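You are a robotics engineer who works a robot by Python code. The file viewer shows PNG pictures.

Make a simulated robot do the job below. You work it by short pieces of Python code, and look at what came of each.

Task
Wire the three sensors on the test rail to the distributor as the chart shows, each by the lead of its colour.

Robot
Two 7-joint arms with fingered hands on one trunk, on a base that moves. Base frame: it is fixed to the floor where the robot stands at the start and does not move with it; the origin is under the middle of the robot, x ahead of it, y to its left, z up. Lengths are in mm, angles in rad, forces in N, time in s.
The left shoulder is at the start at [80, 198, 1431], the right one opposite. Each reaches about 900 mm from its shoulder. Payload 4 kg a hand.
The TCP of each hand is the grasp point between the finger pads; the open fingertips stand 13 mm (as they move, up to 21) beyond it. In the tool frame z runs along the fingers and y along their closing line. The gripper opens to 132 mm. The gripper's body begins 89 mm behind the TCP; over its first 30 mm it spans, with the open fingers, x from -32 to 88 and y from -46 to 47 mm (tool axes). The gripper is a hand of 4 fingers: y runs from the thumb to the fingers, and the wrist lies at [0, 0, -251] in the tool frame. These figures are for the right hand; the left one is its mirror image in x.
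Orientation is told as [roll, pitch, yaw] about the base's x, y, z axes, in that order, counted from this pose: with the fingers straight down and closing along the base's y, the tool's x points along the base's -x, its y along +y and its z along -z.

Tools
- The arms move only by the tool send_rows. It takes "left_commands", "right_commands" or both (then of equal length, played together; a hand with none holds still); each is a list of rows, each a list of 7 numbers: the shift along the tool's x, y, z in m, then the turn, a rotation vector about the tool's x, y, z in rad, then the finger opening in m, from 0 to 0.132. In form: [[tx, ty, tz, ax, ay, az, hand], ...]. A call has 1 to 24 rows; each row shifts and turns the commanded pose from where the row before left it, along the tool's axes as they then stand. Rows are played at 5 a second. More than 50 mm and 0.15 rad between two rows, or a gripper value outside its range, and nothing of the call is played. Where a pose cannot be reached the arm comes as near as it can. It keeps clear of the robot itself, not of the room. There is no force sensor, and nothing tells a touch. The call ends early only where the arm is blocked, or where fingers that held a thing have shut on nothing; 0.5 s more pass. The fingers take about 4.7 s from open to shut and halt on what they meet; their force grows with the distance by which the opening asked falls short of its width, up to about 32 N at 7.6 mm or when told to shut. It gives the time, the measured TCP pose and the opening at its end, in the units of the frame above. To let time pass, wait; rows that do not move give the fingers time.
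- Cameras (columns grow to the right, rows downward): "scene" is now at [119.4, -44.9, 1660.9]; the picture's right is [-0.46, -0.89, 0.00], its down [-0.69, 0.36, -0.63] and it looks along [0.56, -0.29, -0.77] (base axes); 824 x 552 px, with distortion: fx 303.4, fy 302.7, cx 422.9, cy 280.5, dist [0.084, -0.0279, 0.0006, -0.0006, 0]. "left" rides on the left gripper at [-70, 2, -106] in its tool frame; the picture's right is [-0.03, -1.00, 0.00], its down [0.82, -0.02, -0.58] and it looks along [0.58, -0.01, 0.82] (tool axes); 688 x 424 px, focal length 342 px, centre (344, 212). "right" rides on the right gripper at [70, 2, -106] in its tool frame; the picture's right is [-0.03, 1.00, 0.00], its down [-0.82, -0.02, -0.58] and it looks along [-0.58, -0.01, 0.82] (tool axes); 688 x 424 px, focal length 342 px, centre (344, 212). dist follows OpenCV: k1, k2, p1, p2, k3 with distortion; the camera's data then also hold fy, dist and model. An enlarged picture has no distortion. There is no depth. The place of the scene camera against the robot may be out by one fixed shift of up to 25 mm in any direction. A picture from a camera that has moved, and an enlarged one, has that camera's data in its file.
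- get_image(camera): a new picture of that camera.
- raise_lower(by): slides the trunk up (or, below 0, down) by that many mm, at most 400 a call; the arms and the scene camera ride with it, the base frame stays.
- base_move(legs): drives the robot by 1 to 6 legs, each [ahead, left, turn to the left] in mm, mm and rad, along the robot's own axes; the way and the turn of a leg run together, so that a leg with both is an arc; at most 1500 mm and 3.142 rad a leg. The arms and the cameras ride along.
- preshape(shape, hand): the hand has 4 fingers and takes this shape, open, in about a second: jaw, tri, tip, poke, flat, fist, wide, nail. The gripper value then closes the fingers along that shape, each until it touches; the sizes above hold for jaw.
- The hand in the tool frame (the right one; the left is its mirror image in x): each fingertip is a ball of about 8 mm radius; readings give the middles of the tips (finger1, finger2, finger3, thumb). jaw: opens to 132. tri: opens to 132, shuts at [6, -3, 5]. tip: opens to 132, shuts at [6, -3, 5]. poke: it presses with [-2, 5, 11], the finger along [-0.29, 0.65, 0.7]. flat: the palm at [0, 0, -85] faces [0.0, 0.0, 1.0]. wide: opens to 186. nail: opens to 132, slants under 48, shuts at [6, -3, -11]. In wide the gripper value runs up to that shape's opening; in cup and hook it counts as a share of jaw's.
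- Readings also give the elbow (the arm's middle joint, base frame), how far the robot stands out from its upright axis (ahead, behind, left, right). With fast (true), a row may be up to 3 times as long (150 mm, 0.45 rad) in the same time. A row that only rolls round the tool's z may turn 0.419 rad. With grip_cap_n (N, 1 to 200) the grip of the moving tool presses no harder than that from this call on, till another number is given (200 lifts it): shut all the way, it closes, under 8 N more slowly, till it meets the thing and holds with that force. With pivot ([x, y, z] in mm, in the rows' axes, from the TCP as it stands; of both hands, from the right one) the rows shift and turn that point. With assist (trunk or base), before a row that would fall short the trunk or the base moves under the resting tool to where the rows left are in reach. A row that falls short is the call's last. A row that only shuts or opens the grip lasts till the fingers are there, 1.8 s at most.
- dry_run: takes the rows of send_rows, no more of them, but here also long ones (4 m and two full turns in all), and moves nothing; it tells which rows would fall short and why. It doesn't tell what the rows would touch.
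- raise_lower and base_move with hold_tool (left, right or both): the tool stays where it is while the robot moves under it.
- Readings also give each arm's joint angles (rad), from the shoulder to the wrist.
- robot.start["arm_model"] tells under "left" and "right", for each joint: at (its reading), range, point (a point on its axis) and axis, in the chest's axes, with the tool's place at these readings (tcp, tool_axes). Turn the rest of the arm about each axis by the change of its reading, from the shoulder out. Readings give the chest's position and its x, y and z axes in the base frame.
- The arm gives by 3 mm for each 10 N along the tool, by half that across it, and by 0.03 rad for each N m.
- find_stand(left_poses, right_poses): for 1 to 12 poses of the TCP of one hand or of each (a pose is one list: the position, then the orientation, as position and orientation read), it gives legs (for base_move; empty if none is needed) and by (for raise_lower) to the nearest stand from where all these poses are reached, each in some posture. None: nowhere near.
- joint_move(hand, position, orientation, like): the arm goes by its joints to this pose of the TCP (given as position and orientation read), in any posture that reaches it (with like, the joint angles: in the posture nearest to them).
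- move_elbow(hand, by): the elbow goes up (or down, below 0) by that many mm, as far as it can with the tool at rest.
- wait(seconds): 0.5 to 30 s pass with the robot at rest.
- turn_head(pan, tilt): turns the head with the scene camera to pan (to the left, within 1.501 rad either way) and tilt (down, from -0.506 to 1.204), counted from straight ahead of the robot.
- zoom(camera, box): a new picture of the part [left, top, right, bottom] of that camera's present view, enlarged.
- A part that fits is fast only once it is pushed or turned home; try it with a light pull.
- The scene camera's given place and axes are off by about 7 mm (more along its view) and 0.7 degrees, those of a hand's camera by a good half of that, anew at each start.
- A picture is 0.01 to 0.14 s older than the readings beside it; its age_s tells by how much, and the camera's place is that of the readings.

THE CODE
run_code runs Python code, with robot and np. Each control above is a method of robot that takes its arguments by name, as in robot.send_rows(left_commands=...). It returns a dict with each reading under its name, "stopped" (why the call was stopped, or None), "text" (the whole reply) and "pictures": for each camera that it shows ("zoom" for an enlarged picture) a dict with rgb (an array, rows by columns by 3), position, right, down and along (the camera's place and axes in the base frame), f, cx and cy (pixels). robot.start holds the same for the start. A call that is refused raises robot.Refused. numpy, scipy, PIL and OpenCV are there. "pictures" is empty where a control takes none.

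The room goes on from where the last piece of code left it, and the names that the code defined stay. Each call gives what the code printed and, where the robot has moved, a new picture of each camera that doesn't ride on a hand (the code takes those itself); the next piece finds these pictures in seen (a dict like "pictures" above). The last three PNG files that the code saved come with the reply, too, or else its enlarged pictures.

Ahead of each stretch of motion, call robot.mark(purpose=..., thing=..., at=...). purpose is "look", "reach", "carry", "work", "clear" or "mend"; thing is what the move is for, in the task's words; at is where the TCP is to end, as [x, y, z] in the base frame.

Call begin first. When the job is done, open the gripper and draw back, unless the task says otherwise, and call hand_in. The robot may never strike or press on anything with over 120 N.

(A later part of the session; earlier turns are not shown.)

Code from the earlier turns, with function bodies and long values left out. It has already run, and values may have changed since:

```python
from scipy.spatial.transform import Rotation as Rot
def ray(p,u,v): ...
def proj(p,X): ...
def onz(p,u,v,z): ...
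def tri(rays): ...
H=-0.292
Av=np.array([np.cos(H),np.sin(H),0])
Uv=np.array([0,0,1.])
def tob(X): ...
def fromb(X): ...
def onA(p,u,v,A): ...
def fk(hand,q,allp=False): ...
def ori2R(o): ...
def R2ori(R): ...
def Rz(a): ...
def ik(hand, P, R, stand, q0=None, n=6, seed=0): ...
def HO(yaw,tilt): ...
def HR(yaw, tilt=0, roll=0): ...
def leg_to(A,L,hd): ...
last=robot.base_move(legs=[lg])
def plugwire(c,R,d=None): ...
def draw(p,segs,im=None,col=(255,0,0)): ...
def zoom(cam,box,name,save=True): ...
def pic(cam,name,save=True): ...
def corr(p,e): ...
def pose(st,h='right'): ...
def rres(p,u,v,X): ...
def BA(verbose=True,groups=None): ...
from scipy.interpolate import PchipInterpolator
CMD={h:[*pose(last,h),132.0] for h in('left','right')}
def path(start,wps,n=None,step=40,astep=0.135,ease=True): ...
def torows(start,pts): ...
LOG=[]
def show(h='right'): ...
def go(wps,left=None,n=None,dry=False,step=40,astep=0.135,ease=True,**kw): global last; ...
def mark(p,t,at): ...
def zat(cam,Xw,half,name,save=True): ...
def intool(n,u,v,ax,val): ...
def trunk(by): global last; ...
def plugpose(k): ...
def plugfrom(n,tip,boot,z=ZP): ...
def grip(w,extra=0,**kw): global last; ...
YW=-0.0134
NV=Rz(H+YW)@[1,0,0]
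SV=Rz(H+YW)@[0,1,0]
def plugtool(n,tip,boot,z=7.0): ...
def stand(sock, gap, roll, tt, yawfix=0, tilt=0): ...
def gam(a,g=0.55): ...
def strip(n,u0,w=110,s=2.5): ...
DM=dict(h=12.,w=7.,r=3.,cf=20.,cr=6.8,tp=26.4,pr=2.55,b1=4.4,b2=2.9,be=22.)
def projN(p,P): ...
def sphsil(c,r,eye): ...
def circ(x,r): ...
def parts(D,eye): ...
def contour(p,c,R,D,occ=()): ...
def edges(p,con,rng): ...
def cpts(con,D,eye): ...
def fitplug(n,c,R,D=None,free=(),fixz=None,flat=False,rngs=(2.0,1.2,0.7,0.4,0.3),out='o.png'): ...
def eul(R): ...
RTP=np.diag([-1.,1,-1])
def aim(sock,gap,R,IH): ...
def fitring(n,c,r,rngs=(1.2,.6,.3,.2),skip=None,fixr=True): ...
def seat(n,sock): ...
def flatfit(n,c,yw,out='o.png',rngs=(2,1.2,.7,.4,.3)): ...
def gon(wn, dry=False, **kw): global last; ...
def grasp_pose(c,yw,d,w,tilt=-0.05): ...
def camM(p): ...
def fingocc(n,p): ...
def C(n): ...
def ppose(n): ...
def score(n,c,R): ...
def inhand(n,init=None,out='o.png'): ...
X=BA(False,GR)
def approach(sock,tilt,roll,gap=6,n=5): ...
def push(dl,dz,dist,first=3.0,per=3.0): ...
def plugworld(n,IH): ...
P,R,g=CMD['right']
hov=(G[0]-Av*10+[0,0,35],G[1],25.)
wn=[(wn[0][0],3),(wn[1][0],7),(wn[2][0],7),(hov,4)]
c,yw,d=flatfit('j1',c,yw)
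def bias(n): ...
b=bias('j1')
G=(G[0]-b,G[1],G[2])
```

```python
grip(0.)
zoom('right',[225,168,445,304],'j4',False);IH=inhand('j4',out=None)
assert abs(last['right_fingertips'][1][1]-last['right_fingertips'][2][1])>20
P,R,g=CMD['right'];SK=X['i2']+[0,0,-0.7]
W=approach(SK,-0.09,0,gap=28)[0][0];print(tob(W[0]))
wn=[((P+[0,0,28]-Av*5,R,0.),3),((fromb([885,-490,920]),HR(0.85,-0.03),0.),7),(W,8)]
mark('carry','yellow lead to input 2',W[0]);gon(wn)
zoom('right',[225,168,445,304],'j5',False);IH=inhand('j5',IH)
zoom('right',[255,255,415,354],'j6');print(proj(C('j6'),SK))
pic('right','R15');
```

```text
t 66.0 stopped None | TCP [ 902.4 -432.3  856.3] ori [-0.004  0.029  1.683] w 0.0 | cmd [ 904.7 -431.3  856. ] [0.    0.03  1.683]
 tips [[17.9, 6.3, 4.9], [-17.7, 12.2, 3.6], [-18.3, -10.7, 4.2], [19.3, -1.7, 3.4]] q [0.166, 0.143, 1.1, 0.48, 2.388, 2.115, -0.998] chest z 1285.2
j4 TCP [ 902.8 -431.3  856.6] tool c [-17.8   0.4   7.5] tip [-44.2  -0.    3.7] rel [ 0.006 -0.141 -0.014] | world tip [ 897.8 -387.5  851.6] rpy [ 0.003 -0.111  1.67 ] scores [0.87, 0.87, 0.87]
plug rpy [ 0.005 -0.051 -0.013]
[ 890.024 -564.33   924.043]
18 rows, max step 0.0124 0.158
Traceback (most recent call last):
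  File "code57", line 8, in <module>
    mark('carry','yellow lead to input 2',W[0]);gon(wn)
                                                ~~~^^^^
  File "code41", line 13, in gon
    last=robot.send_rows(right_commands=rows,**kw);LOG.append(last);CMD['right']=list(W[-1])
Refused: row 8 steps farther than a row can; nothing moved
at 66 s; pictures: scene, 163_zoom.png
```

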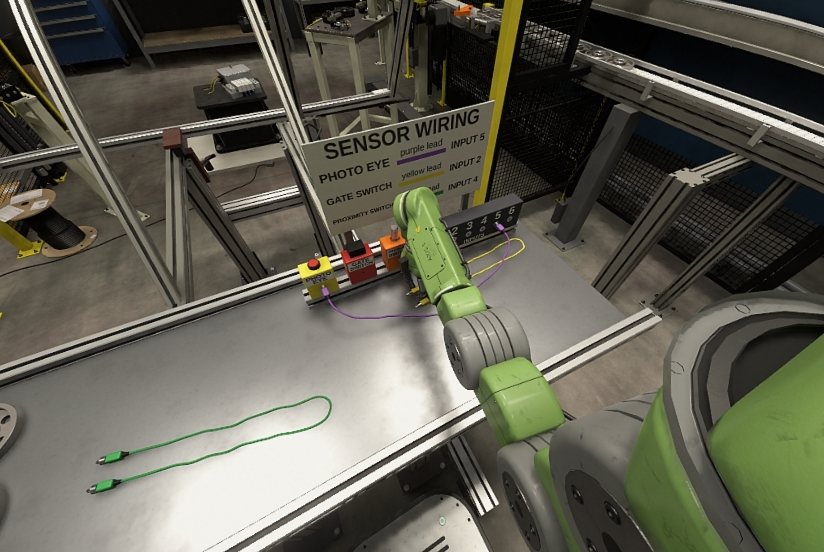

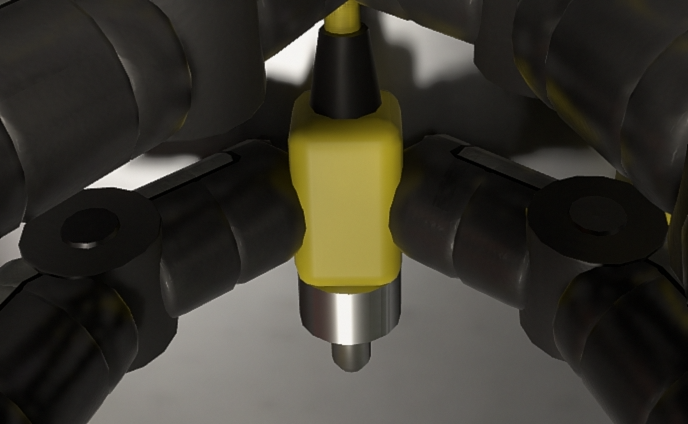

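```python
wn=[(wn[0][0],3),(wn[1][0],8),(W,7)]
gon(wn)
zoom('right',[225,168,445,304],'j5',False);IH=inhand('j5',IH)
zoom('right',[255,255,415,354],'j6');print(proj(C('j6'),SK))
pic('right','R15');
```

```text
18 rows, max step 0.0142 0.139
t 70.6 stopped None | TCP [ 889.6 -562.8  924.4] ori [0.    0.087 0.006] w 0.0 | cmd [ 890.  -564.3  924. ] [-0.     0.09   0.001]
 tips [[17.7, 5.5, 6.1], [-17.7, 12.2, 3.6], [-18.3, -10.7, 4.2], [19.3, -1.7, 3.4]] q [0.415, 0.457, 0.855, 0.536, 2.124, 2.496, 0.168] chest z 1285.6
j5 TCP [ 889.8 -563.6  924.2] tool c [-17.9   0.4   7.7] tip [-44.4   0.    4. ] rel [-0.    -0.137 -0.014] | world tip [ 933.7 -563.3  916.3] rpy [-0.002 -0.049 -0.008] scores [0.75, 0.74, 0.75, 0.75]
[349.698 316.555]
at 72 s; pictures: scene, o.png, j6.png, R15.png
```

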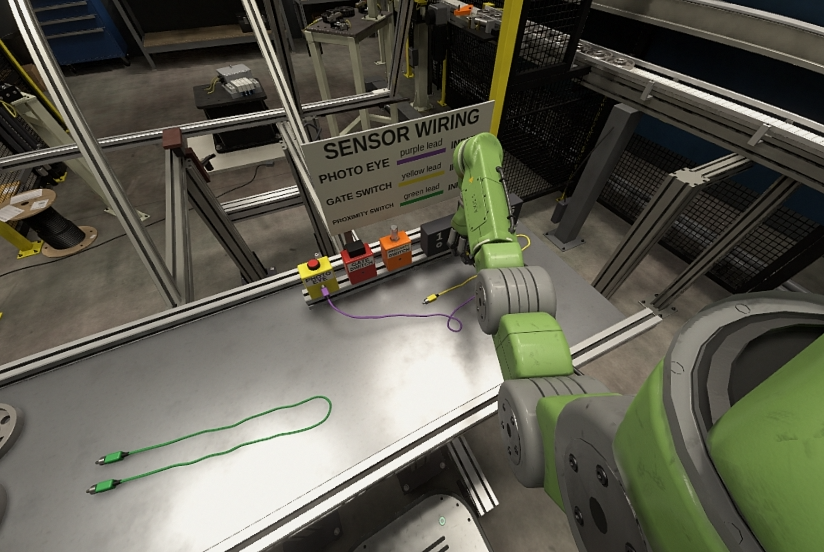

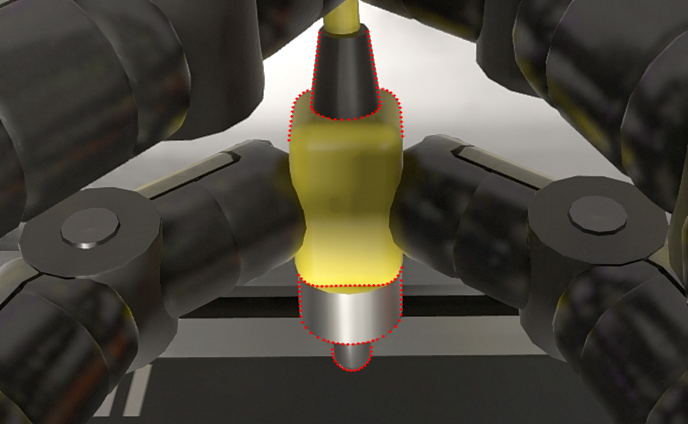

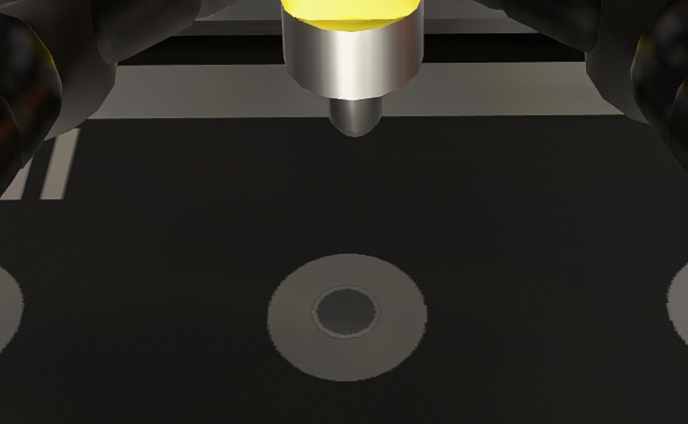

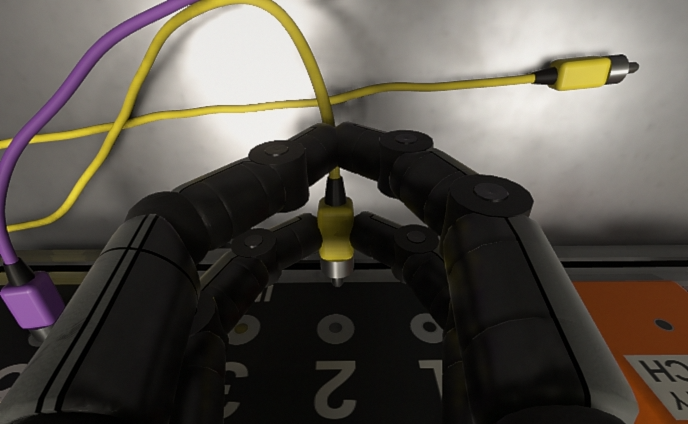

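```python
def tipw(n): 
    cc,RR=plugworld(n,IH);return cc+RR[:,0]*DM['tp']
def offs(n,S):
    dd=S-tipw(n);print('socket',tob(S).round(1),'tip',tob(tipw(n)).round(1),'gap',round(dd@NV-DM['pr'],1),'left',round(dd@SV,2),'up',round(dd[2],2));return dd
s=onz(C('j6'),345.5,312,916.2);print('by ring',tob(fitring('j6',s+NV*.7,9.12,rngs=(.5,.3,.2))))
dd=offs('j6',s)
P,R,g=CMD['right'];gon([((P+dd-NV*(DM['pr']+4.5),R,g),4)])
zoom('right',[225,168,445,304],'j7',False);IH=inhand('j7',IH,out=None)
zoom('right',[278,250,393,321],'j8');print(proj(C('j8'),s))
```

```text
by ring [ 965.173 -565.058  915.465]
socket [ 963.9 -565.2  916.2] tip [ 933.7 -563.2  916.3] gap 27.5 left -1.5 up -0.12
4 rows, max step 0.0079 0.0
t 75.1 stopped None | TCP [ 912.7 -565.8  922.2] ori [0.    0.088 0.006] w 0.0 | cmd [ 913.  -566.1  923.9] [-0.     0.09   0.001]
 tips [[17.7, 5.5, 6.1], [-17.7, 12.2, 3.6], [-18.3, -10.7, 4.2], [19.1, -3.5, 3.7]] q [0.403, 0.595, 0.709, 0.51, 2.175, 2.429, 0.232] chest z 1285.6
j7 TCP [ 912.2 -565.4  922.6] tool c [-17.7   0.4   7.4] tip [-44.2  -0.    3.9] rel [ 0.012 -0.134 -0.016] | world tip [ 955.9 -565.1  914.8] rpy [ 0.011 -0.045 -0.009] scores [0.7, 0.7, 0.7, 0.7]
[358.2  274.77]
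at 76 s; pictures: scene, j8.png
```

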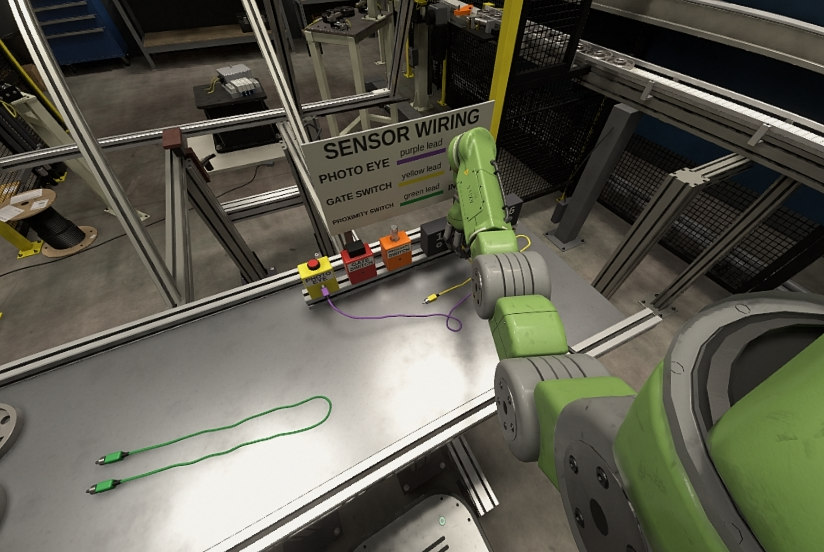

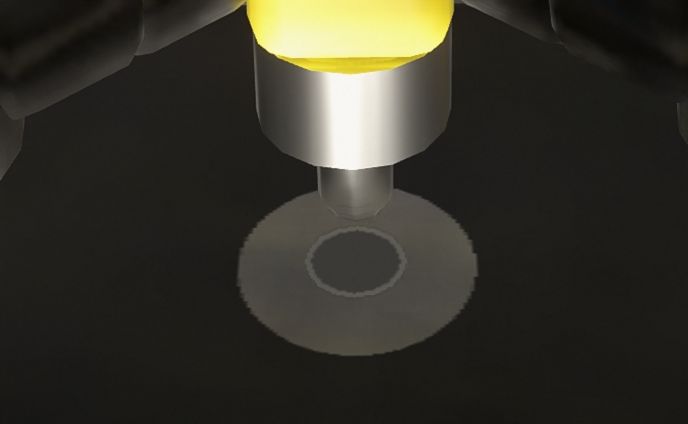

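```python
I11=inhand('f11',out=None);cc,RR=plugworld('f12',I11);cf=cc+RR[:,0]*20
for r in(9.0,9.1,9.2):
    print(r,'i5 ring - collar front',tob(fitring('f12',cf+NV*.7,r,rngs=(.4,.3,.2),skip=lambda a,b:b<140 or (235<a<443 and b<225))-cf),'| i2 ring - tip',tob(fitring('j8',onz(C('j8'),357,268,915),r,rngs=(.5,.3,.2),skip=lambda a,b:310<a<400 and b<225)-tipw('j8')), 'j6',tob(fitring('j6',s+NV*.7,r,rngs=(.5,.3,.2))-tipw('j6')))
```

```text
f11 TCP [ 927.2 -699.9  924.5] tool c [-16.4  -0.7   8.2] tip [-42.9  -0.9   4.9] rel [-0.006 -0.124 -0.008] | world tip [ 969.5 -703.   916.3] rpy [-0.206 -0.039 -0.012] scores [0.73, 0.73, 0.73]
9.0 i5 ring - collar front [-0.309  0.115  1.006] | i2 ring - tip [ 7.504 -0.093  0.849] j6 [29.932 -1.7    0.478]
9.1 i5 ring - collar front [ 0.731 -0.21  -0.238] | i2 ring - tip [ 8.722 -0.136 -0.425] j6 [31.398 -1.761 -0.794]
9.2 i5 ring - collar front [ 1.708 -0.521 -1.412] | i2 ring - tip [ 9.917 -0.179 -1.673] j6 [32.849 -1.824 -2.053]
at 76 s; pictures: none, as the robot has not moved
```

```python
def push(dl,dz,travel,over=6.0,lift=1.0):
    P,R,g=CMD['right'];P1=P+SV*dl+Uv*dz
    gon([((P1+NV*2.5,R,g),2),((P1+NV*(travel-4),R,g),3),((P1+NV*(travel+over)+Uv*lift,R,g),4)])
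mark('work','yellow plug into input 2',CMD['right'][0]+NV*15)
push(0,-0.1,14.7)
zoom('right',[225,168,445,304],'k1',False);IH=inhand('k1',IH,out=None)
zoom('right',[278,235,393,306],'k2');
```

```text
9 rows, max step 0.0033 0.0
t 78.2 stopped None | TCP [ 927.2 -564.8  923.1] ori [0.001 0.092 0.003] w 0.0 | cmd [ 933.7 -566.4  924.8] [-0.     0.09   0.001]
 tips [[17.7, 5.5, 6.1], [-17.7, 12.2, 3.6], [-18.3, -10.7, 4.2], [19.1, -3.5, 3.7]] q [0.391, 0.726, 0.569, 0.476, 2.224, 2.361, 0.295] chest z 1285.2
k1 TCP [ 927.7 -564.9  923.1] tool c [-17.    0.4   7.4] tip [-43.5   0.1   4. ] rel [ 0.006 -0.127 -0.013] | world tip [ 970.6 -564.6  915.1] rpy [ 0.007 -0.033 -0.008] scores [0.73, 0.72, 0.73, 0.73]
at 78 s; pictures: scene, k2.png
```

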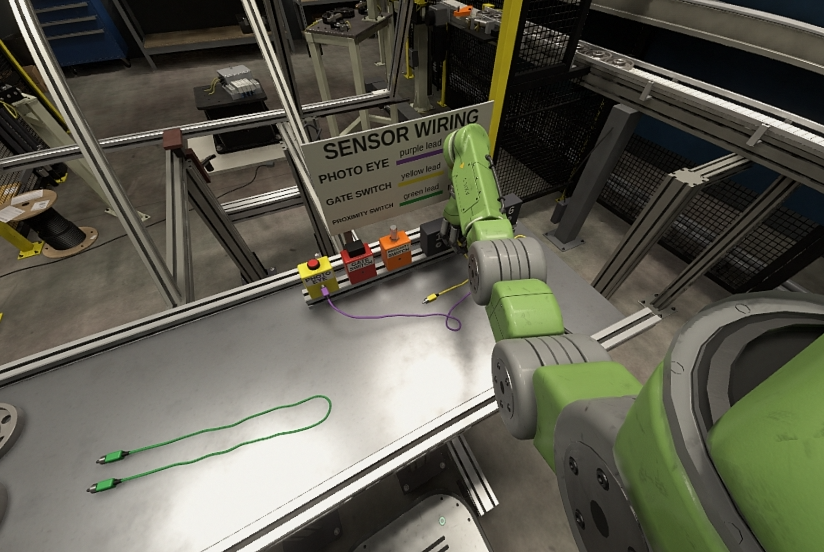

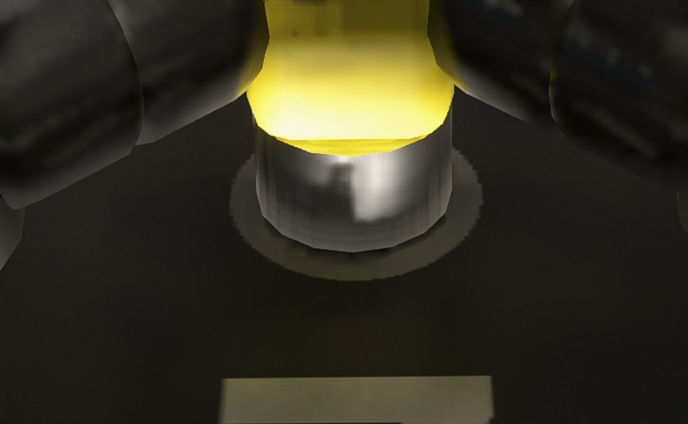

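```python
P,R,g=CMD['right'];gon([((P-NV*8.5-Uv*0.5,R,g),2)])
zoom('right',[278,235,393,306],'k3');pic('right','R16')
zoom('scene',[405,275,480,340],'k4');
```

```text
2 rows, max step 0.0043 0.0
t 78.9 stopped None | TCP [ 928.4 -566.5  924.2] ori [-0.     0.088  0.007] w 0.0 | cmd [ 925.2 -566.3  924.3] [-0.     0.09   0.001]
 tips [[17.7, 5.5, 6.1], [-17.7, 12.2, 3.6], [-18.3, -10.7, 4.2], [19.1, -1.7, 3.0]] q [0.394, 0.681, 0.618, 0.494, 2.208, 2.384, 0.274] chest z 1285.7
at 79 s; pictures: scene, k3.png, R16.png, k4.png
```

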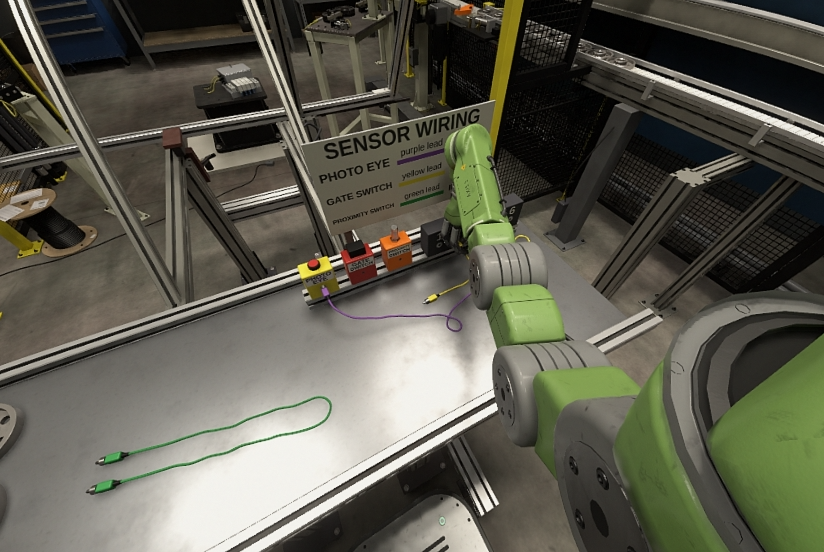

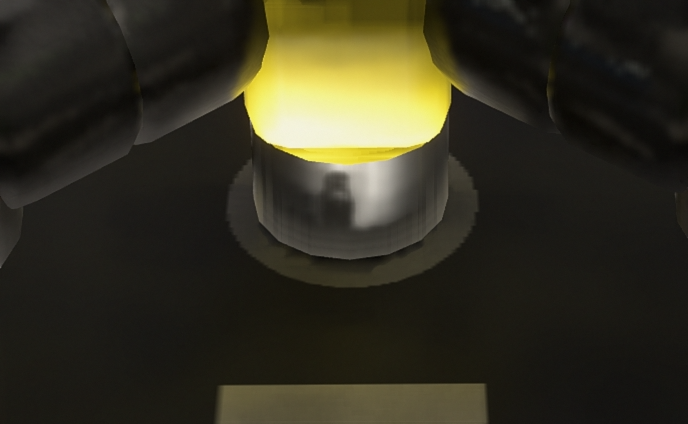

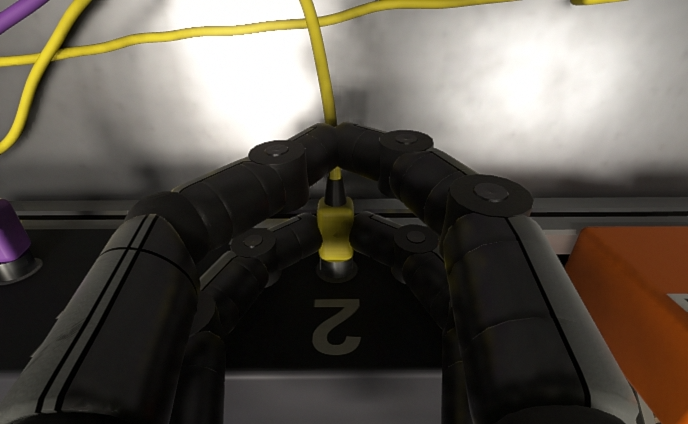

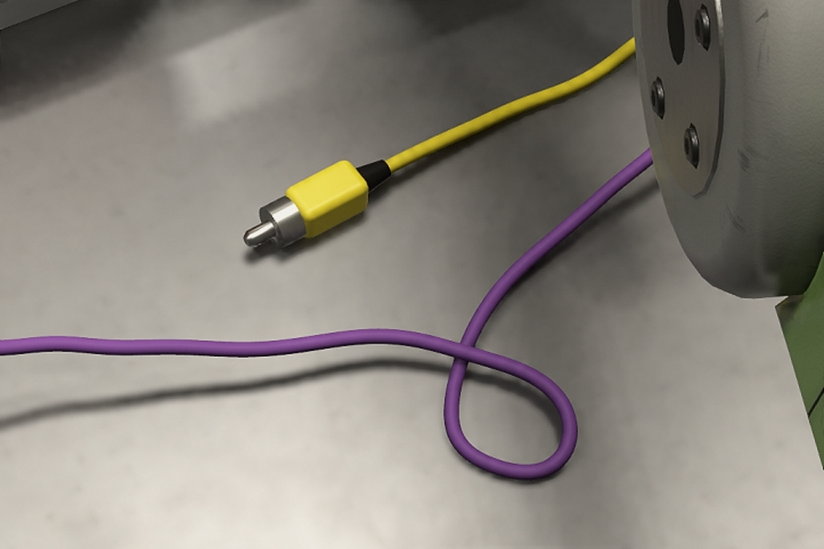

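```python
c,yw,d=plugfrom('k4',(253,238),(386,168));c,yw,d=flatfit('k4',c,yw,out=None,rngs=(1,.6,.4))
def autorows(wn):
    wn=list(wn)
    while True:
        W=[CMD['right']]+[w for w,n in wn];s=np.r_[0,np.cumsum([n for w,n in wn])];u=np.arange(0,s[-1]+1)
        E=np.unwrap([R2ori(a[1]) for a in W],axis=0);Rs=Rot.from_matrix([ori2R(e) for e in PchipInterpolator(s,E)(u)])
        a=(Rs[:-1].inv()*Rs[1:]).magnitude()
        if a.max()<0.148: return wn
        j=np.searchsorted(s,a.argmax()+1)-1;wn[j]=(wn[j][0],wn[j][1]+1)
P,R,g=CMD['right']
mark('clear','yellow plug in input 2',P+[0,0,30])
grip(28.)
G=grasp_pose(c,yw,d,28.,tilt=-0.03);hov=(G[0]+[0,0,32],G[1],28.)
wn=autorows([((P-R[:,2]*28-NV*8,R,28.),3),((fromb([885,-510,958]),HR(0.75,0),28.),6),((G[0]+[0,0,70],HR(yw-0.12,0),28.),6),(hov,3)])
mark('reach','yellow lead, other plug',hov[0]);gon(wn)
pic('right','R17');zat('right',c,100,'k5',False);c,yw,d=flatfit('k5',c,yw)
```

```text
len 48.9 centre [ 860.9 -441.1  848.1] yaw 1.655
fit [ 860.9 -441.5  848.1] [-0.002  0.005  1.654] 0.23
t 80.1 stopped None | TCP [ 924.6 -565.9  923.7] ori [0.    0.088 0.005] w 27.6 | cmd [ 925.2 -566.3  924.3] [-0.     0.09   0.001]
 tips [[17.5, 21.8, 4.7], [-17.7, 22.7, 6.3], [-18.0, -21.6, 5.3], [19.3, -21.8, 5.3]] q [0.394, 0.674, 0.623, 0.496, 2.206, 2.388, 0.271] chest z 1285.3
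20 rows, max step 0.0167 0.143
t 84.4 stopped None | TCP [ 862.1 -457.4  887.5] ori [0.    0.024 1.657] w 28.1 | cmd [ 861.9 -458.8  888. ] [0.    0.03  1.654]
 tips [[17.5, 21.8, 4.7], [-18.2, 21.1, 5.6], [-18.0, -21.6, 5.3], [19.3, -21.8, 5.3]] q [0.236, -0.056, 1.325, 0.539, 2.302, 2.262, -1.133] chest z 1285.0
fit [ 860.6 -441.7  848.1] [-0.004  0.008  1.656] 0.4
at 84 s; pictures: scene, R17.png, o.png
```

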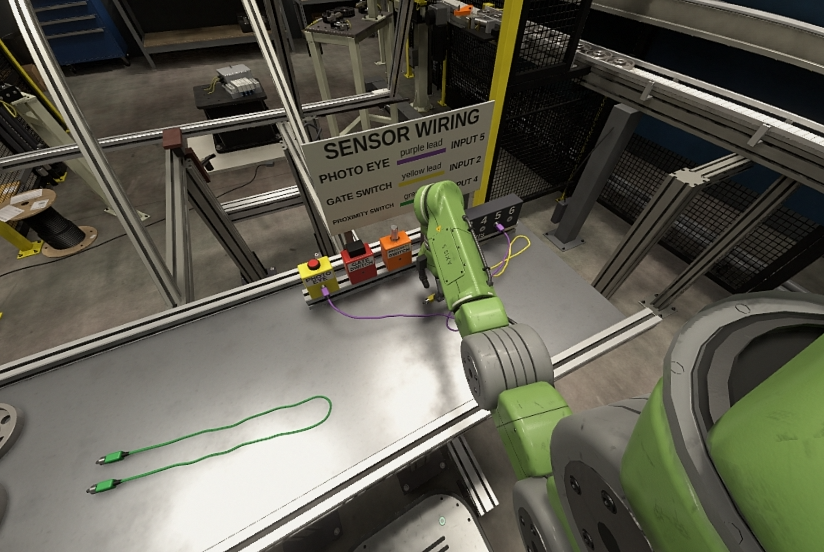

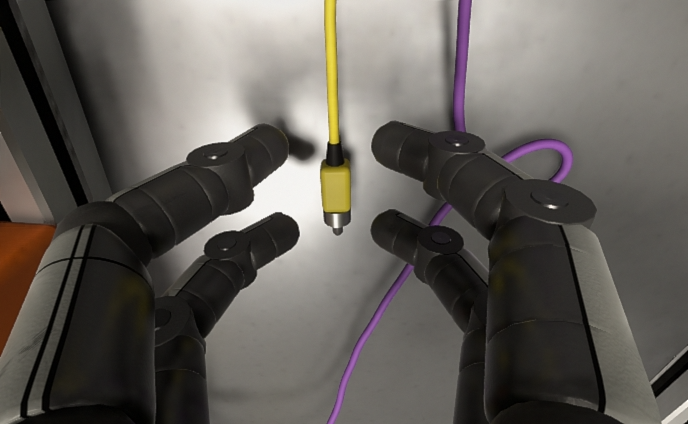

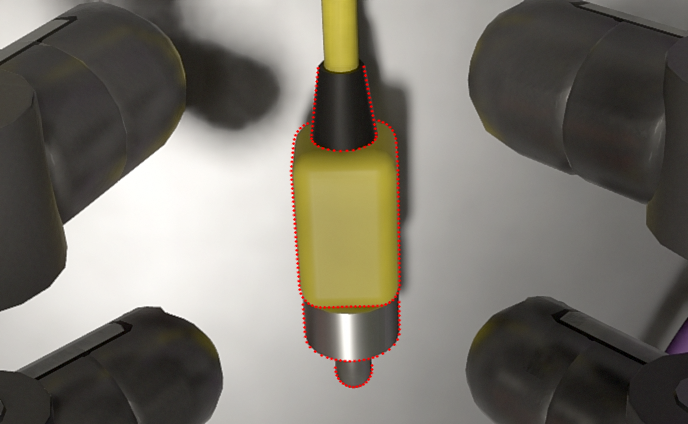

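```python
G=grasp_pose(c,yw,d,28.,tilt=-0.03);b=bias('k5');print(tob(b));G=(G[0]-b,G[1],G[2])
mark('reach','yellow lead, other plug',G[0])
gon([((G[0]+[0,0,18],G[1],28.),2),(G,6)])
zoom('right',[225,168,445,304],'k6')
I=inhand('k6',(np.array([-17.5,-.3,7.5]),RTP),out=None)
ft=np.array(last['right_fingertips'])
if abs(I[0][1])<2.5 and abs(I[0][0]+17.5)<3 and last['right_position'][2]<858.5 and np.abs(ft[:,1]).min()>19:
    grip(0.)
    zoom('right',[225,168,445,304],'k7',False);IH=inhand('k7')
```

```text
[0.098 2.034 0.   ]
8 rows, max step 0.0082 0.001
t 86.1 stopped None | TCP [ 861.  -459.6  858. ] ori [0.    0.024 1.655] w 28.4 | cmd [ 861.6 -461.   856. ] [0.    0.03  1.656]
 tips [[17.5, 21.8, 4.7], [-17.8, 22.6, 4.7], [-18.0, -21.6, 5.3], [19.3, -21.8, 5.3]] q [0.244, -0.052, 1.237, 0.571, 2.358, 2.175, -1.082] chest z 1285.1
k6 TCP [ 860.8 -459.4  857. ] tool c [-18.9  -1.1   8.8] tip [-45.6  -1.    8.1] rel [-0.003 -0.025  0.001] | world tip [ 858.  -414.1  847.7] rpy [-0.002  0.001  1.657] scores [0.84, 0.84, 0.83, 0.84]
t 88.1 stopped None | TCP [ 859.4 -461.8  857.2] ori [-0.002  0.026  1.656] w 0.0 | cmd [ 861.6 -461.   856. ] [0.    0.03  1.656]
 tips [[18.4, 5.1, 4.5], [-17.8, 11.8, 4.0], [-17.9, -11.7, 3.7], [18.7, -2.9, 4.6]] q [0.244, -0.056, 1.237, 0.574, 2.358, 2.171, -1.08] chest z 1285.0
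k7 TCP [ 860.  -460.7  856.8] tool c [-18.9   0.1   7.4] tip [-45.6  -0.2   5. ] rel [ 0.004 -0.088 -0.013] | world tip [ 856.4 -415.5  850.5] rpy [ 0.002 -0.062  1.642] scores [0.86, 0.86, 0.86]
at 88 s; pictures: scene, k6.png, o.png
```

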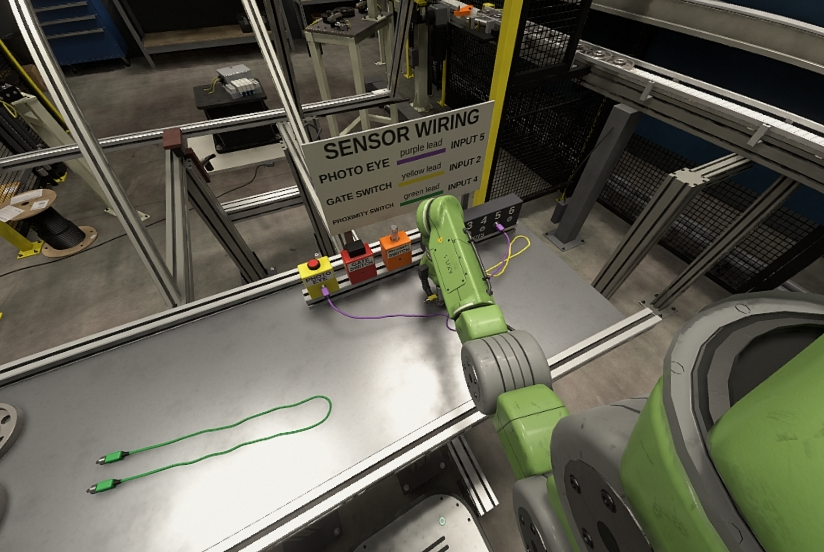

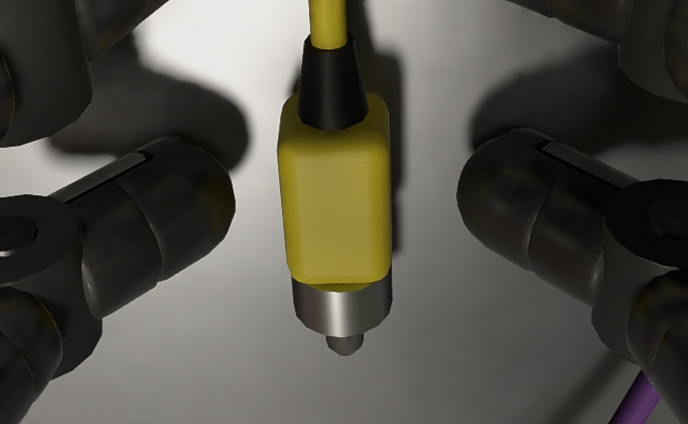

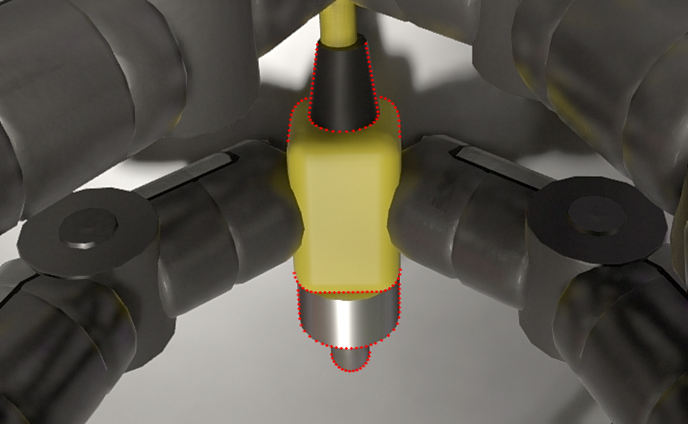

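```python
P,R,g=CMD['right'];SK=fromb([967.2,-304,916.3])
W=approach(SK,-0.085,0,gap=8)[0][0];print(tob(W[0]))
wn=autorows([((P+[0,0,30],R,0.),3),((fromb([880,-390,925]),HR(0.85,-0.03),0.),7),((W[0]-NV*18,W[1],0.),7),(W,3)])
mark('carry','yellow lead to gate switch',W[0]);gon(wn)
zoom('right',[225,168,445,304],'m1',False);IH=inhand('m1',IH)
zoom('right',[278,250,393,321],'m2');print(proj(C('m2'),SK))
pic('right','R18');
```

```text
plug rpy [ 0.003 -0.003 -0.014]
[ 911.471 -303.609  925.161]
22 rows, max step 0.0138 0.141
t 92.9 stopped None | TCP [ 911.6 -302.   925. ] ori [0.001 0.086 0.002] w 0.0 | cmd [ 911.5 -303.6  925.2] [-0.     0.085 -0.001]
 tips [[18.1, 6.0, 4.8], [-17.8, 11.8, 4.0], [-17.9, -11.7, 3.7], [18.7, -2.9, 4.6]] q [-0.072, 0.358, 0.864, 0.705, 2.009, 2.691, 0.513] chest z 1286.5
m1 TCP [ 911.5 -302.3  925.6] tool c [-18.7   0.1   7.3] tip [-45.3  -0.3   4.8] rel [-0.005 -0.093 -0.016] | world tip [ 956.3 -302.4  917. ] rpy [-0.006 -0.009 -0.011] scores [0.75, 0.75, 0.42, 0.75]
[335.837 283.486]
at 94 s; pictures: scene, o.png, m2.png, R18.png
```

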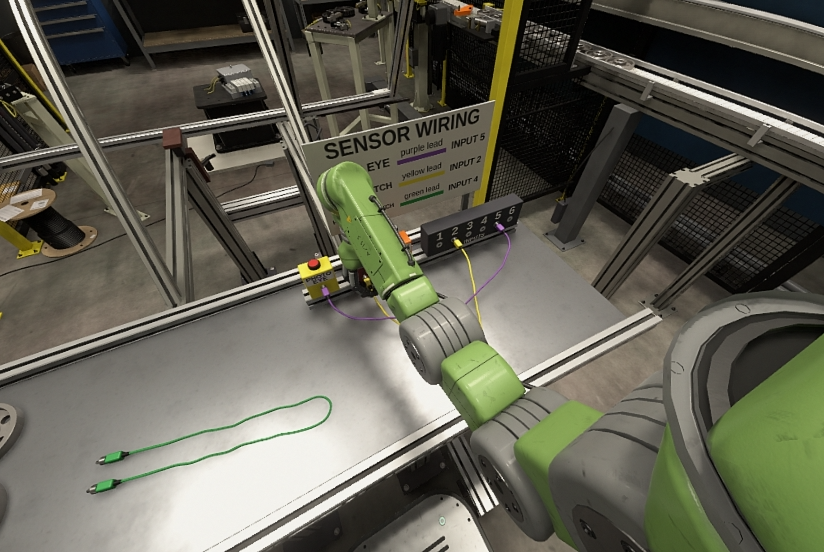

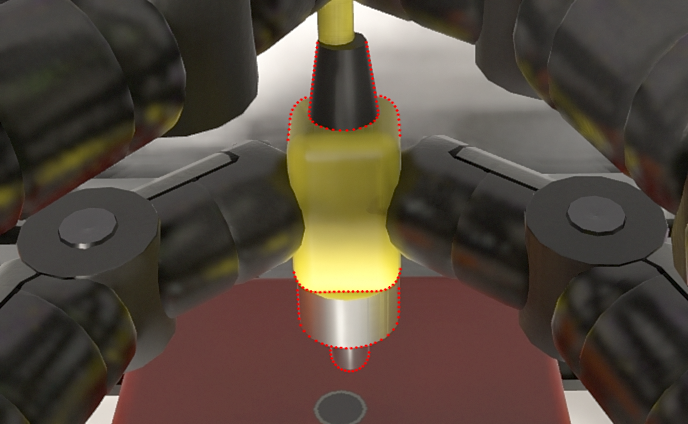

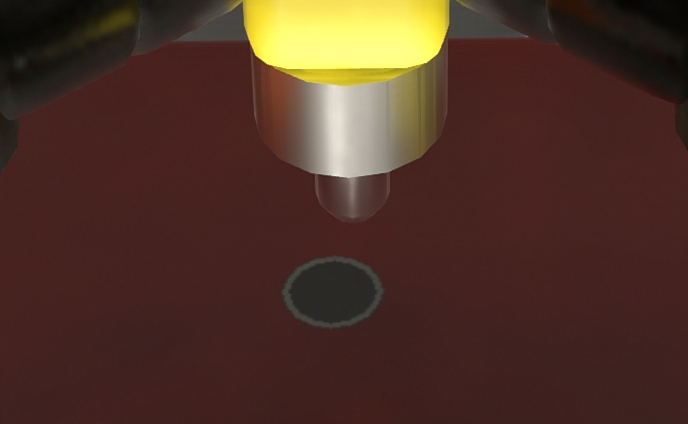

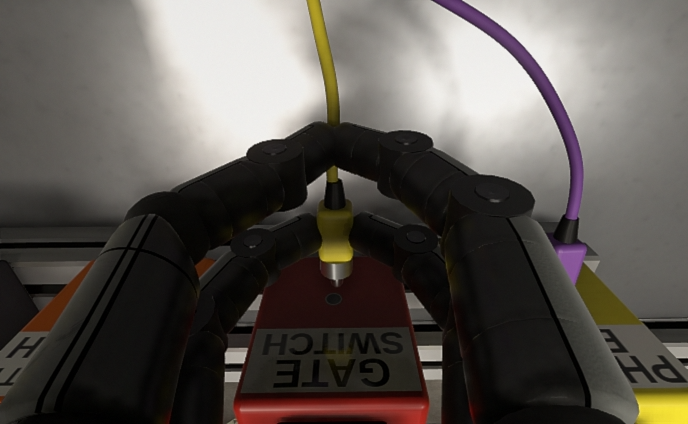

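```python
I7=IH;IH=inhand('j7',out=None);t8=tipw('j8');IH=I7
for r in(3.25,3.28,3.31):
    print(r,'i2',tob(fitring('j8',onz(C('j8'),356,262,914.7),r,rngs=(.2,.15,.15))-t8),'gate',tob(fitring('m2',onz(C('m2'),333,292,916.3),r,rngs=(.2,.15,.15))-tipw('m2')))
offs('m2',onz(C('m2'),333,292,916.2));offs('m2',onA(C('m2'),333,292,967.3));
```

```text
j7 TCP [ 912.2 -565.4  922.6] tool c [-17.7   0.4   7.4] tip [-44.2  -0.    3.9] rel [ 0.012 -0.134 -0.016] | world tip [ 955.9 -565.1  914.8] rpy [ 0.011 -0.045 -0.009] scores [0.7, 0.7, 0.7]
3.25 i2 [ 6.562 -0.158  1.337] gate [10.584 -1.819  0.339]
3.28 i2 [ 7.572 -0.193  0.277] gate [11.642 -1.875 -0.733]
3.31 i2 [ 8.478 -0.223 -0.673] gate [12.66  -1.931 -1.764]
socket [ 968.2 -304.3  916.2] tip [ 956.4 -302.4  917.1] gap 9.1 left -1.72 up -0.86
socket [ 967.3 -304.2  917.1] tip [ 956.4 -302.4  917.1] gap 8.2 left -1.68 up 0.02
at 94 s; pictures: none, as the robot has not moved
```

```python
mark('work','yellow plug into gate switch',CMD['right'][0]+NV*18.5)
def push(dl,dz,travel,over=6.0,lift=1.0):
    P,R,g=CMD['right'];P1=P+SV*dl+Uv*dz
    gon([((P1+NV*3,R,g),2),((P1+NV*(travel-4),R,g),int(round((travel-7)/2.8))),((P1+NV*(travel+over)+Uv*lift,R,g),4)])
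push(-1.7,-0.8,18.5,over=6.5,lift=0.3)
zoom('right',[225,168,445,304],'m3',False);IH=inhand('m3',IH,out=None)
zoom('right',[278,235,393,306],'m4');
```

```text
10 rows, max step 0.0034 0.0
t 96.5 stopped None | TCP [ 931.  -304.3  924.8] ori [ 0.002  0.093 -0.   ] w 0.0 | cmd [ 936.4 -305.6  924.7] [-0.     0.085 -0.001]
 tips [[18.1, 6.0, 4.8], [-17.8, 11.8, 4.0], [-17.9, -11.7, 3.7], [18.7, -2.9, 4.6]] q [-0.065, 0.489, 0.754, 0.634, 2.103, 2.58, 0.6] chest z 1285.5
m3 TCP [ 930.8 -303.9  925.1] tool c [-18.    0.1   7.2] tip [-44.6  -0.2   4.6] rel [ 0.01  -0.096 -0.011] | world tip [ 974.8 -304.1  916.5] rpy [ 0.011 -0.007 -0.01 ] scores [0.76, 0.76, 0.76, 0.76]
at 97 s; pictures: scene, m4.png
```

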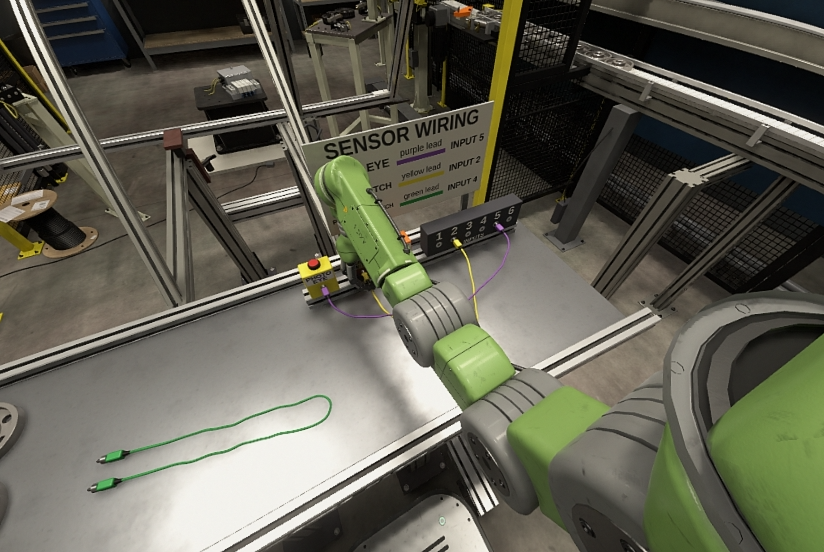

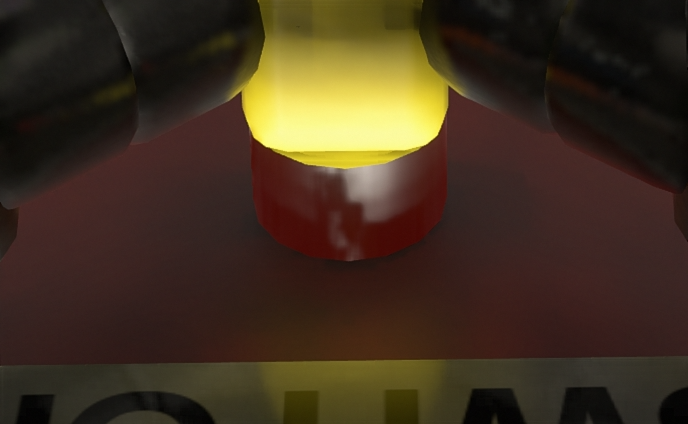

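```python
P,R,g=CMD['right'];gon([((P-NV*8.3,R,g),2)])
zoom('right',[278,235,393,306],'m5')
zoom('scene',[70,440,160,502],'m6',False)
GP={}
for k in('g1','g2'):
    c,yw,d=plugpose(k);GP[k]=flatfit('m6',c,yw,rngs=(1.5,1,.6,.4))
```

```text
2 rows, max step 0.0042 0.0
t 97.2 stopped None | TCP [ 929.3 -303.8  924.1] ori [0.001 0.083 0.003] w 0.0 | cmd [ 928.1 -305.5  924.7] [-0.     0.085 -0.001]
 tips [[18.1, 6.0, 4.8], [-17.8, 11.8, 4.0], [-17.9, -11.7, 3.7], [18.7, -2.9, 4.6]] q [-0.066, 0.449, 0.794, 0.649, 2.087, 2.597, 0.585] chest z 1285.6
len 48.5710178898188
fit [821.3 225.3 848.1] [0.008 0.001 1.363] 0.21
len 48.494698526688836
fit [778.2 234.4 848.1] [-0.001  0.002  1.363] 0.21
at 97 s; pictures: scene, m5.png, o.png
```

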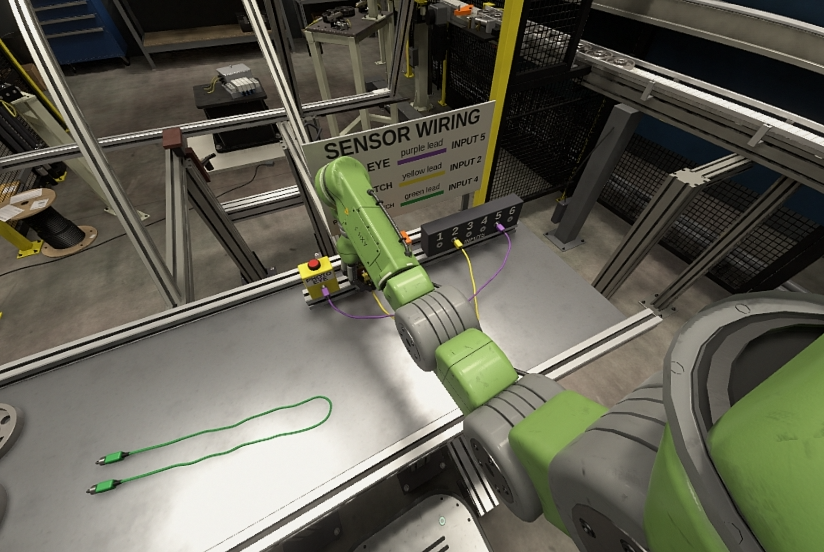

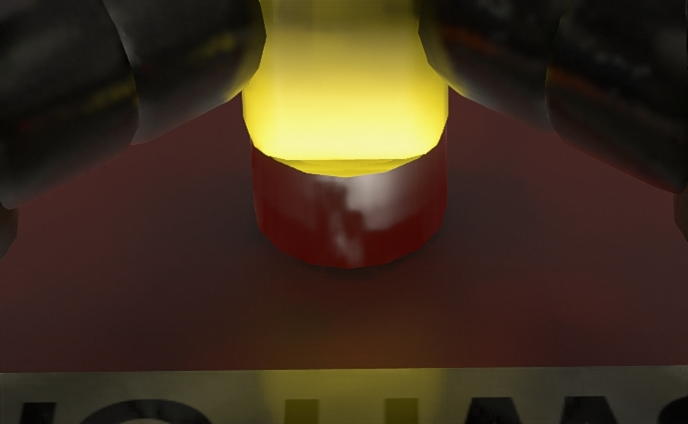

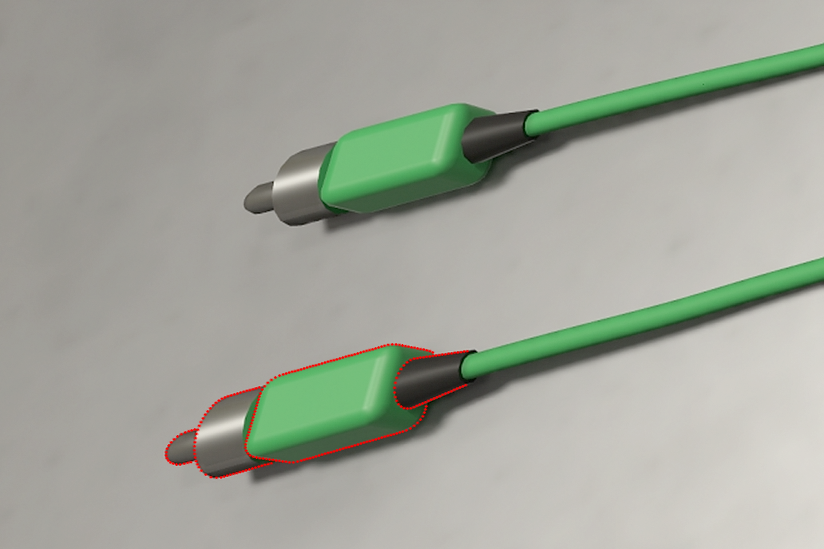

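```python
P,R,g=CMD['right']
mark('clear','yellow plug in gate switch',P+[0,0,30])
grip(25.)
c,yw,d=GP['g1'];G=grasp_pose(c,yw,d,25.,tilt=-0.03);hov=(G[0]+[0,0,45]-SV*150,G[1],25.)
wn=autorows([((P-R[:,2]*30-NV*8,R,25.),3),((fromb([870,-190,975]),HR(0.6,0.08),25.),6),((fromb([822,10,940]),HR(yw-0.1,0),25.),7),(hov,3)])
gon(wn,dry=True)
mark('reach','green lead',G[0]+[0,0,45]);gon(wn)
zoom('scene',[415,195,535,275],'n1');zoom('scene',[295,235,415,315],'n2');
```

```text
t 98.3 stopped None | TCP [ 927.9 -303.6  924.9] ori [0.001 0.083 0.003] w 25.4 | cmd [ 928.1 -305.5  924.7] [-0.     0.085 -0.001]
 tips [[18.4, 19.5, 5.4], [-18.4, 20.2, 4.8], [-18.0, -21.5, 5.5], [17.7, -21.1, 5.6]] q [-0.066, 0.445, 0.798, 0.649, 2.086, 2.601, 0.583] chest z 1285.2
19 rows, max step 0.0334 0.137
every row is in reach
right fingertips at the last pose, as now bent (base frame): [[770.0, -184.0, 896.0], [786.0, -152.0, 895.0], [823.0, -172.0, 895.0], [806.0, -203.0, 896.0]]
19 rows, max step 0.0334 0.137
t 103.2 stopped None | TCP [812.8  59.  900.1] ori [-0.004  0.031  1.364] w 25.4 | cmd [815.3  58.4 901. ] [0.    0.03  1.363]
 tips [[18.4, 19.5, 5.4], [-18.4, 20.2, 4.8], [-17.6, -19.4, 5.0], [17.7, -21.1, 5.6]] q [-0.78, 0.654, 0.569, 0.545, 2.32, 2.241, 0.192] chest z 1285.1
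at 103 s; pictures: scene, n1.png, n2.png
```

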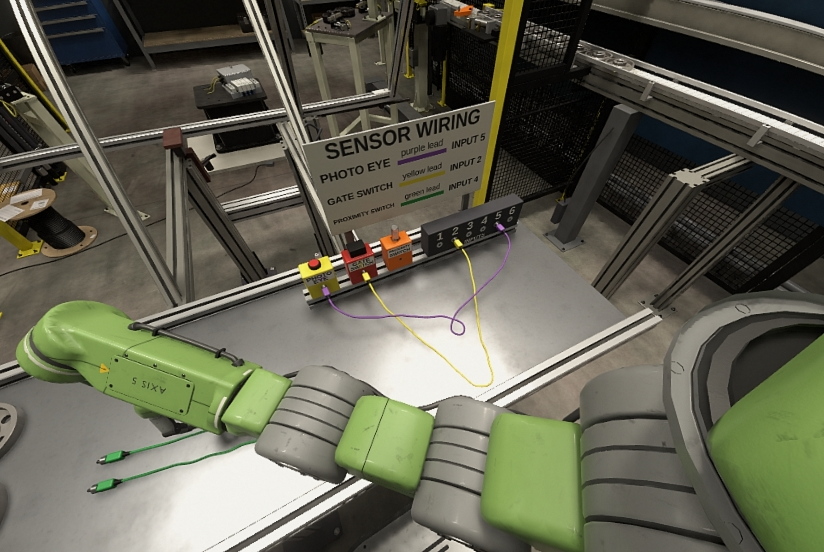

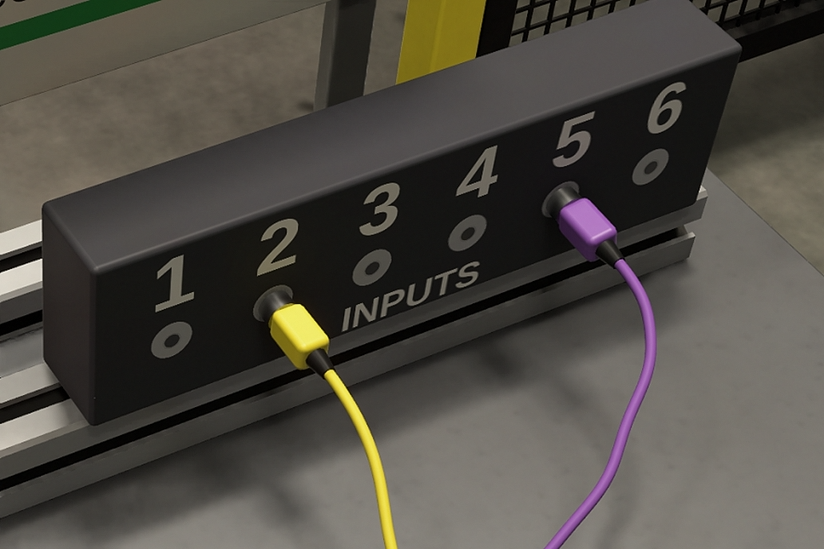

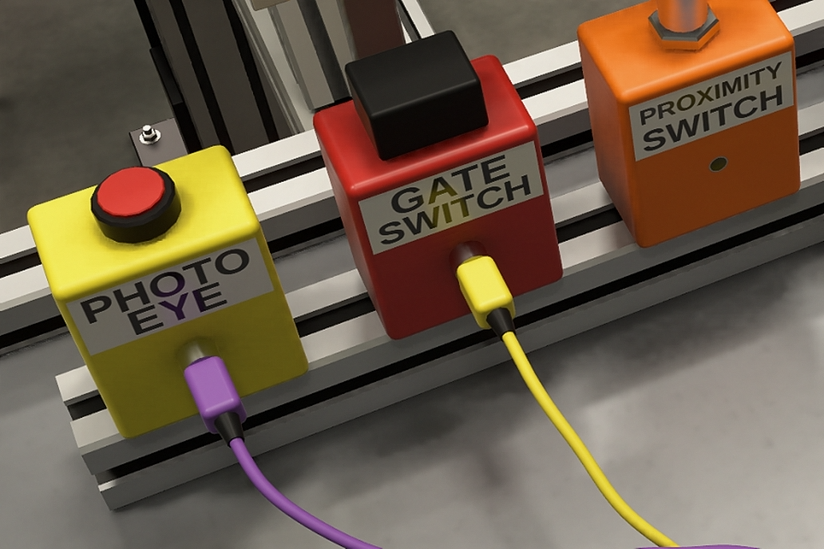

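```python
def seatcheck(k,name,roll=0,out=None):
    zat('scene',X[k]-NV*20,26,name,False)
    ref={'photo':(87,358.5),'gate':(248.5,300),'prox':(398.5,246),'i2':(617.5,166),'i4':(733,124)}
    S=onz(C('d5'),*ref[k],917) if k in ref else onz(C('d5'),733,124,917)-SV*46
    best=None
    for a in(19,20.5,22):
        cc,RR,_,e=fitplug(name,S-NV*a,Rz(H+YW)@Rot.from_euler('x',roll).as_matrix(),fixz=917,rngs=(1.5,1,.6,.4),out=out);sc=score(name,cc,RR)
        if best is None or sc>best[0]: best=(sc,cc,RR)
    sc,cc,RR=best;dd=S-(cc+RR[:,0]*20);print(k,'collar to socket: along',round(dd@NV,1),'left',round(dd@SV,1),'up',round(dd[2],1),eul(RR),round(sc,2))
for k,r in(('photo',0),('gate',0),('i2',0),('i5',-0.2)): seatcheck(k,'sc_'+k,r)
def basemove(leg):
    global last
    a=np.array(last['robot x, y, heading']);last=robot.base_move(legs=[leg]);LOG.append(last);b=np.array(last['robot x, y, heading'])
    Q=Rz(b[2]-a[2])
    for h in CMD:
        if last['stopped']: CMD[h][0],CMD[h][1]=pose(last,h)
        else: CMD[h][0]=Q@(CMD[h][0]-[a[0],a[1],0])+[b[0],b[1],0];CMD[h][1]=Q@CMD[h][1]
    print(tob([b[0],b[1],0]),b[2]-H);show()
basemove([0.,150.,0.])
pic('right','R19');zat('right',c,100,'n3',False);c,yw,d=flatfit('n3',c,yw)
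```

```text
photo collar to socket: along 1.5 left 0.4 up -0.8 [-0.018 -0.038  0.023] 0.67
gate collar to socket: along 0.4 left -0.2 up -0.2 [ 0.003 -0.009 -0.01 ] 0.68
i2 collar to socket: along 1.3 left -0.7 up -0.7 [-0.008 -0.036 -0.006] 0.7
i5 collar to socket: along 1.0 left -0.7 up -0.2 [-0.195 -0.008 -0.039] 0.67
[320.673  -4.165   0.   ] 0.011999999999999955
t 105.2 stopped None | TCP [809.6 209.6 900.7] ori [-0.003  0.029  1.369] w 25.4 | cmd [815.5 200.2 901. ] [0.    0.03  1.358]
 tips [[18.4, 19.5, 5.4], [-18.4, 20.2, 4.8], [-17.6, -19.4, 5.0], [17.7, -21.1, 5.6]] q [-0.78, 0.654, 0.567, 0.543, 2.32, 2.241, 0.192] chest z 1285.7
fit [819.8 223.3 848.1] [ 0.034 -0.     1.362] 0.49
at 105 s; pictures: scene, R19.png, o.png
```

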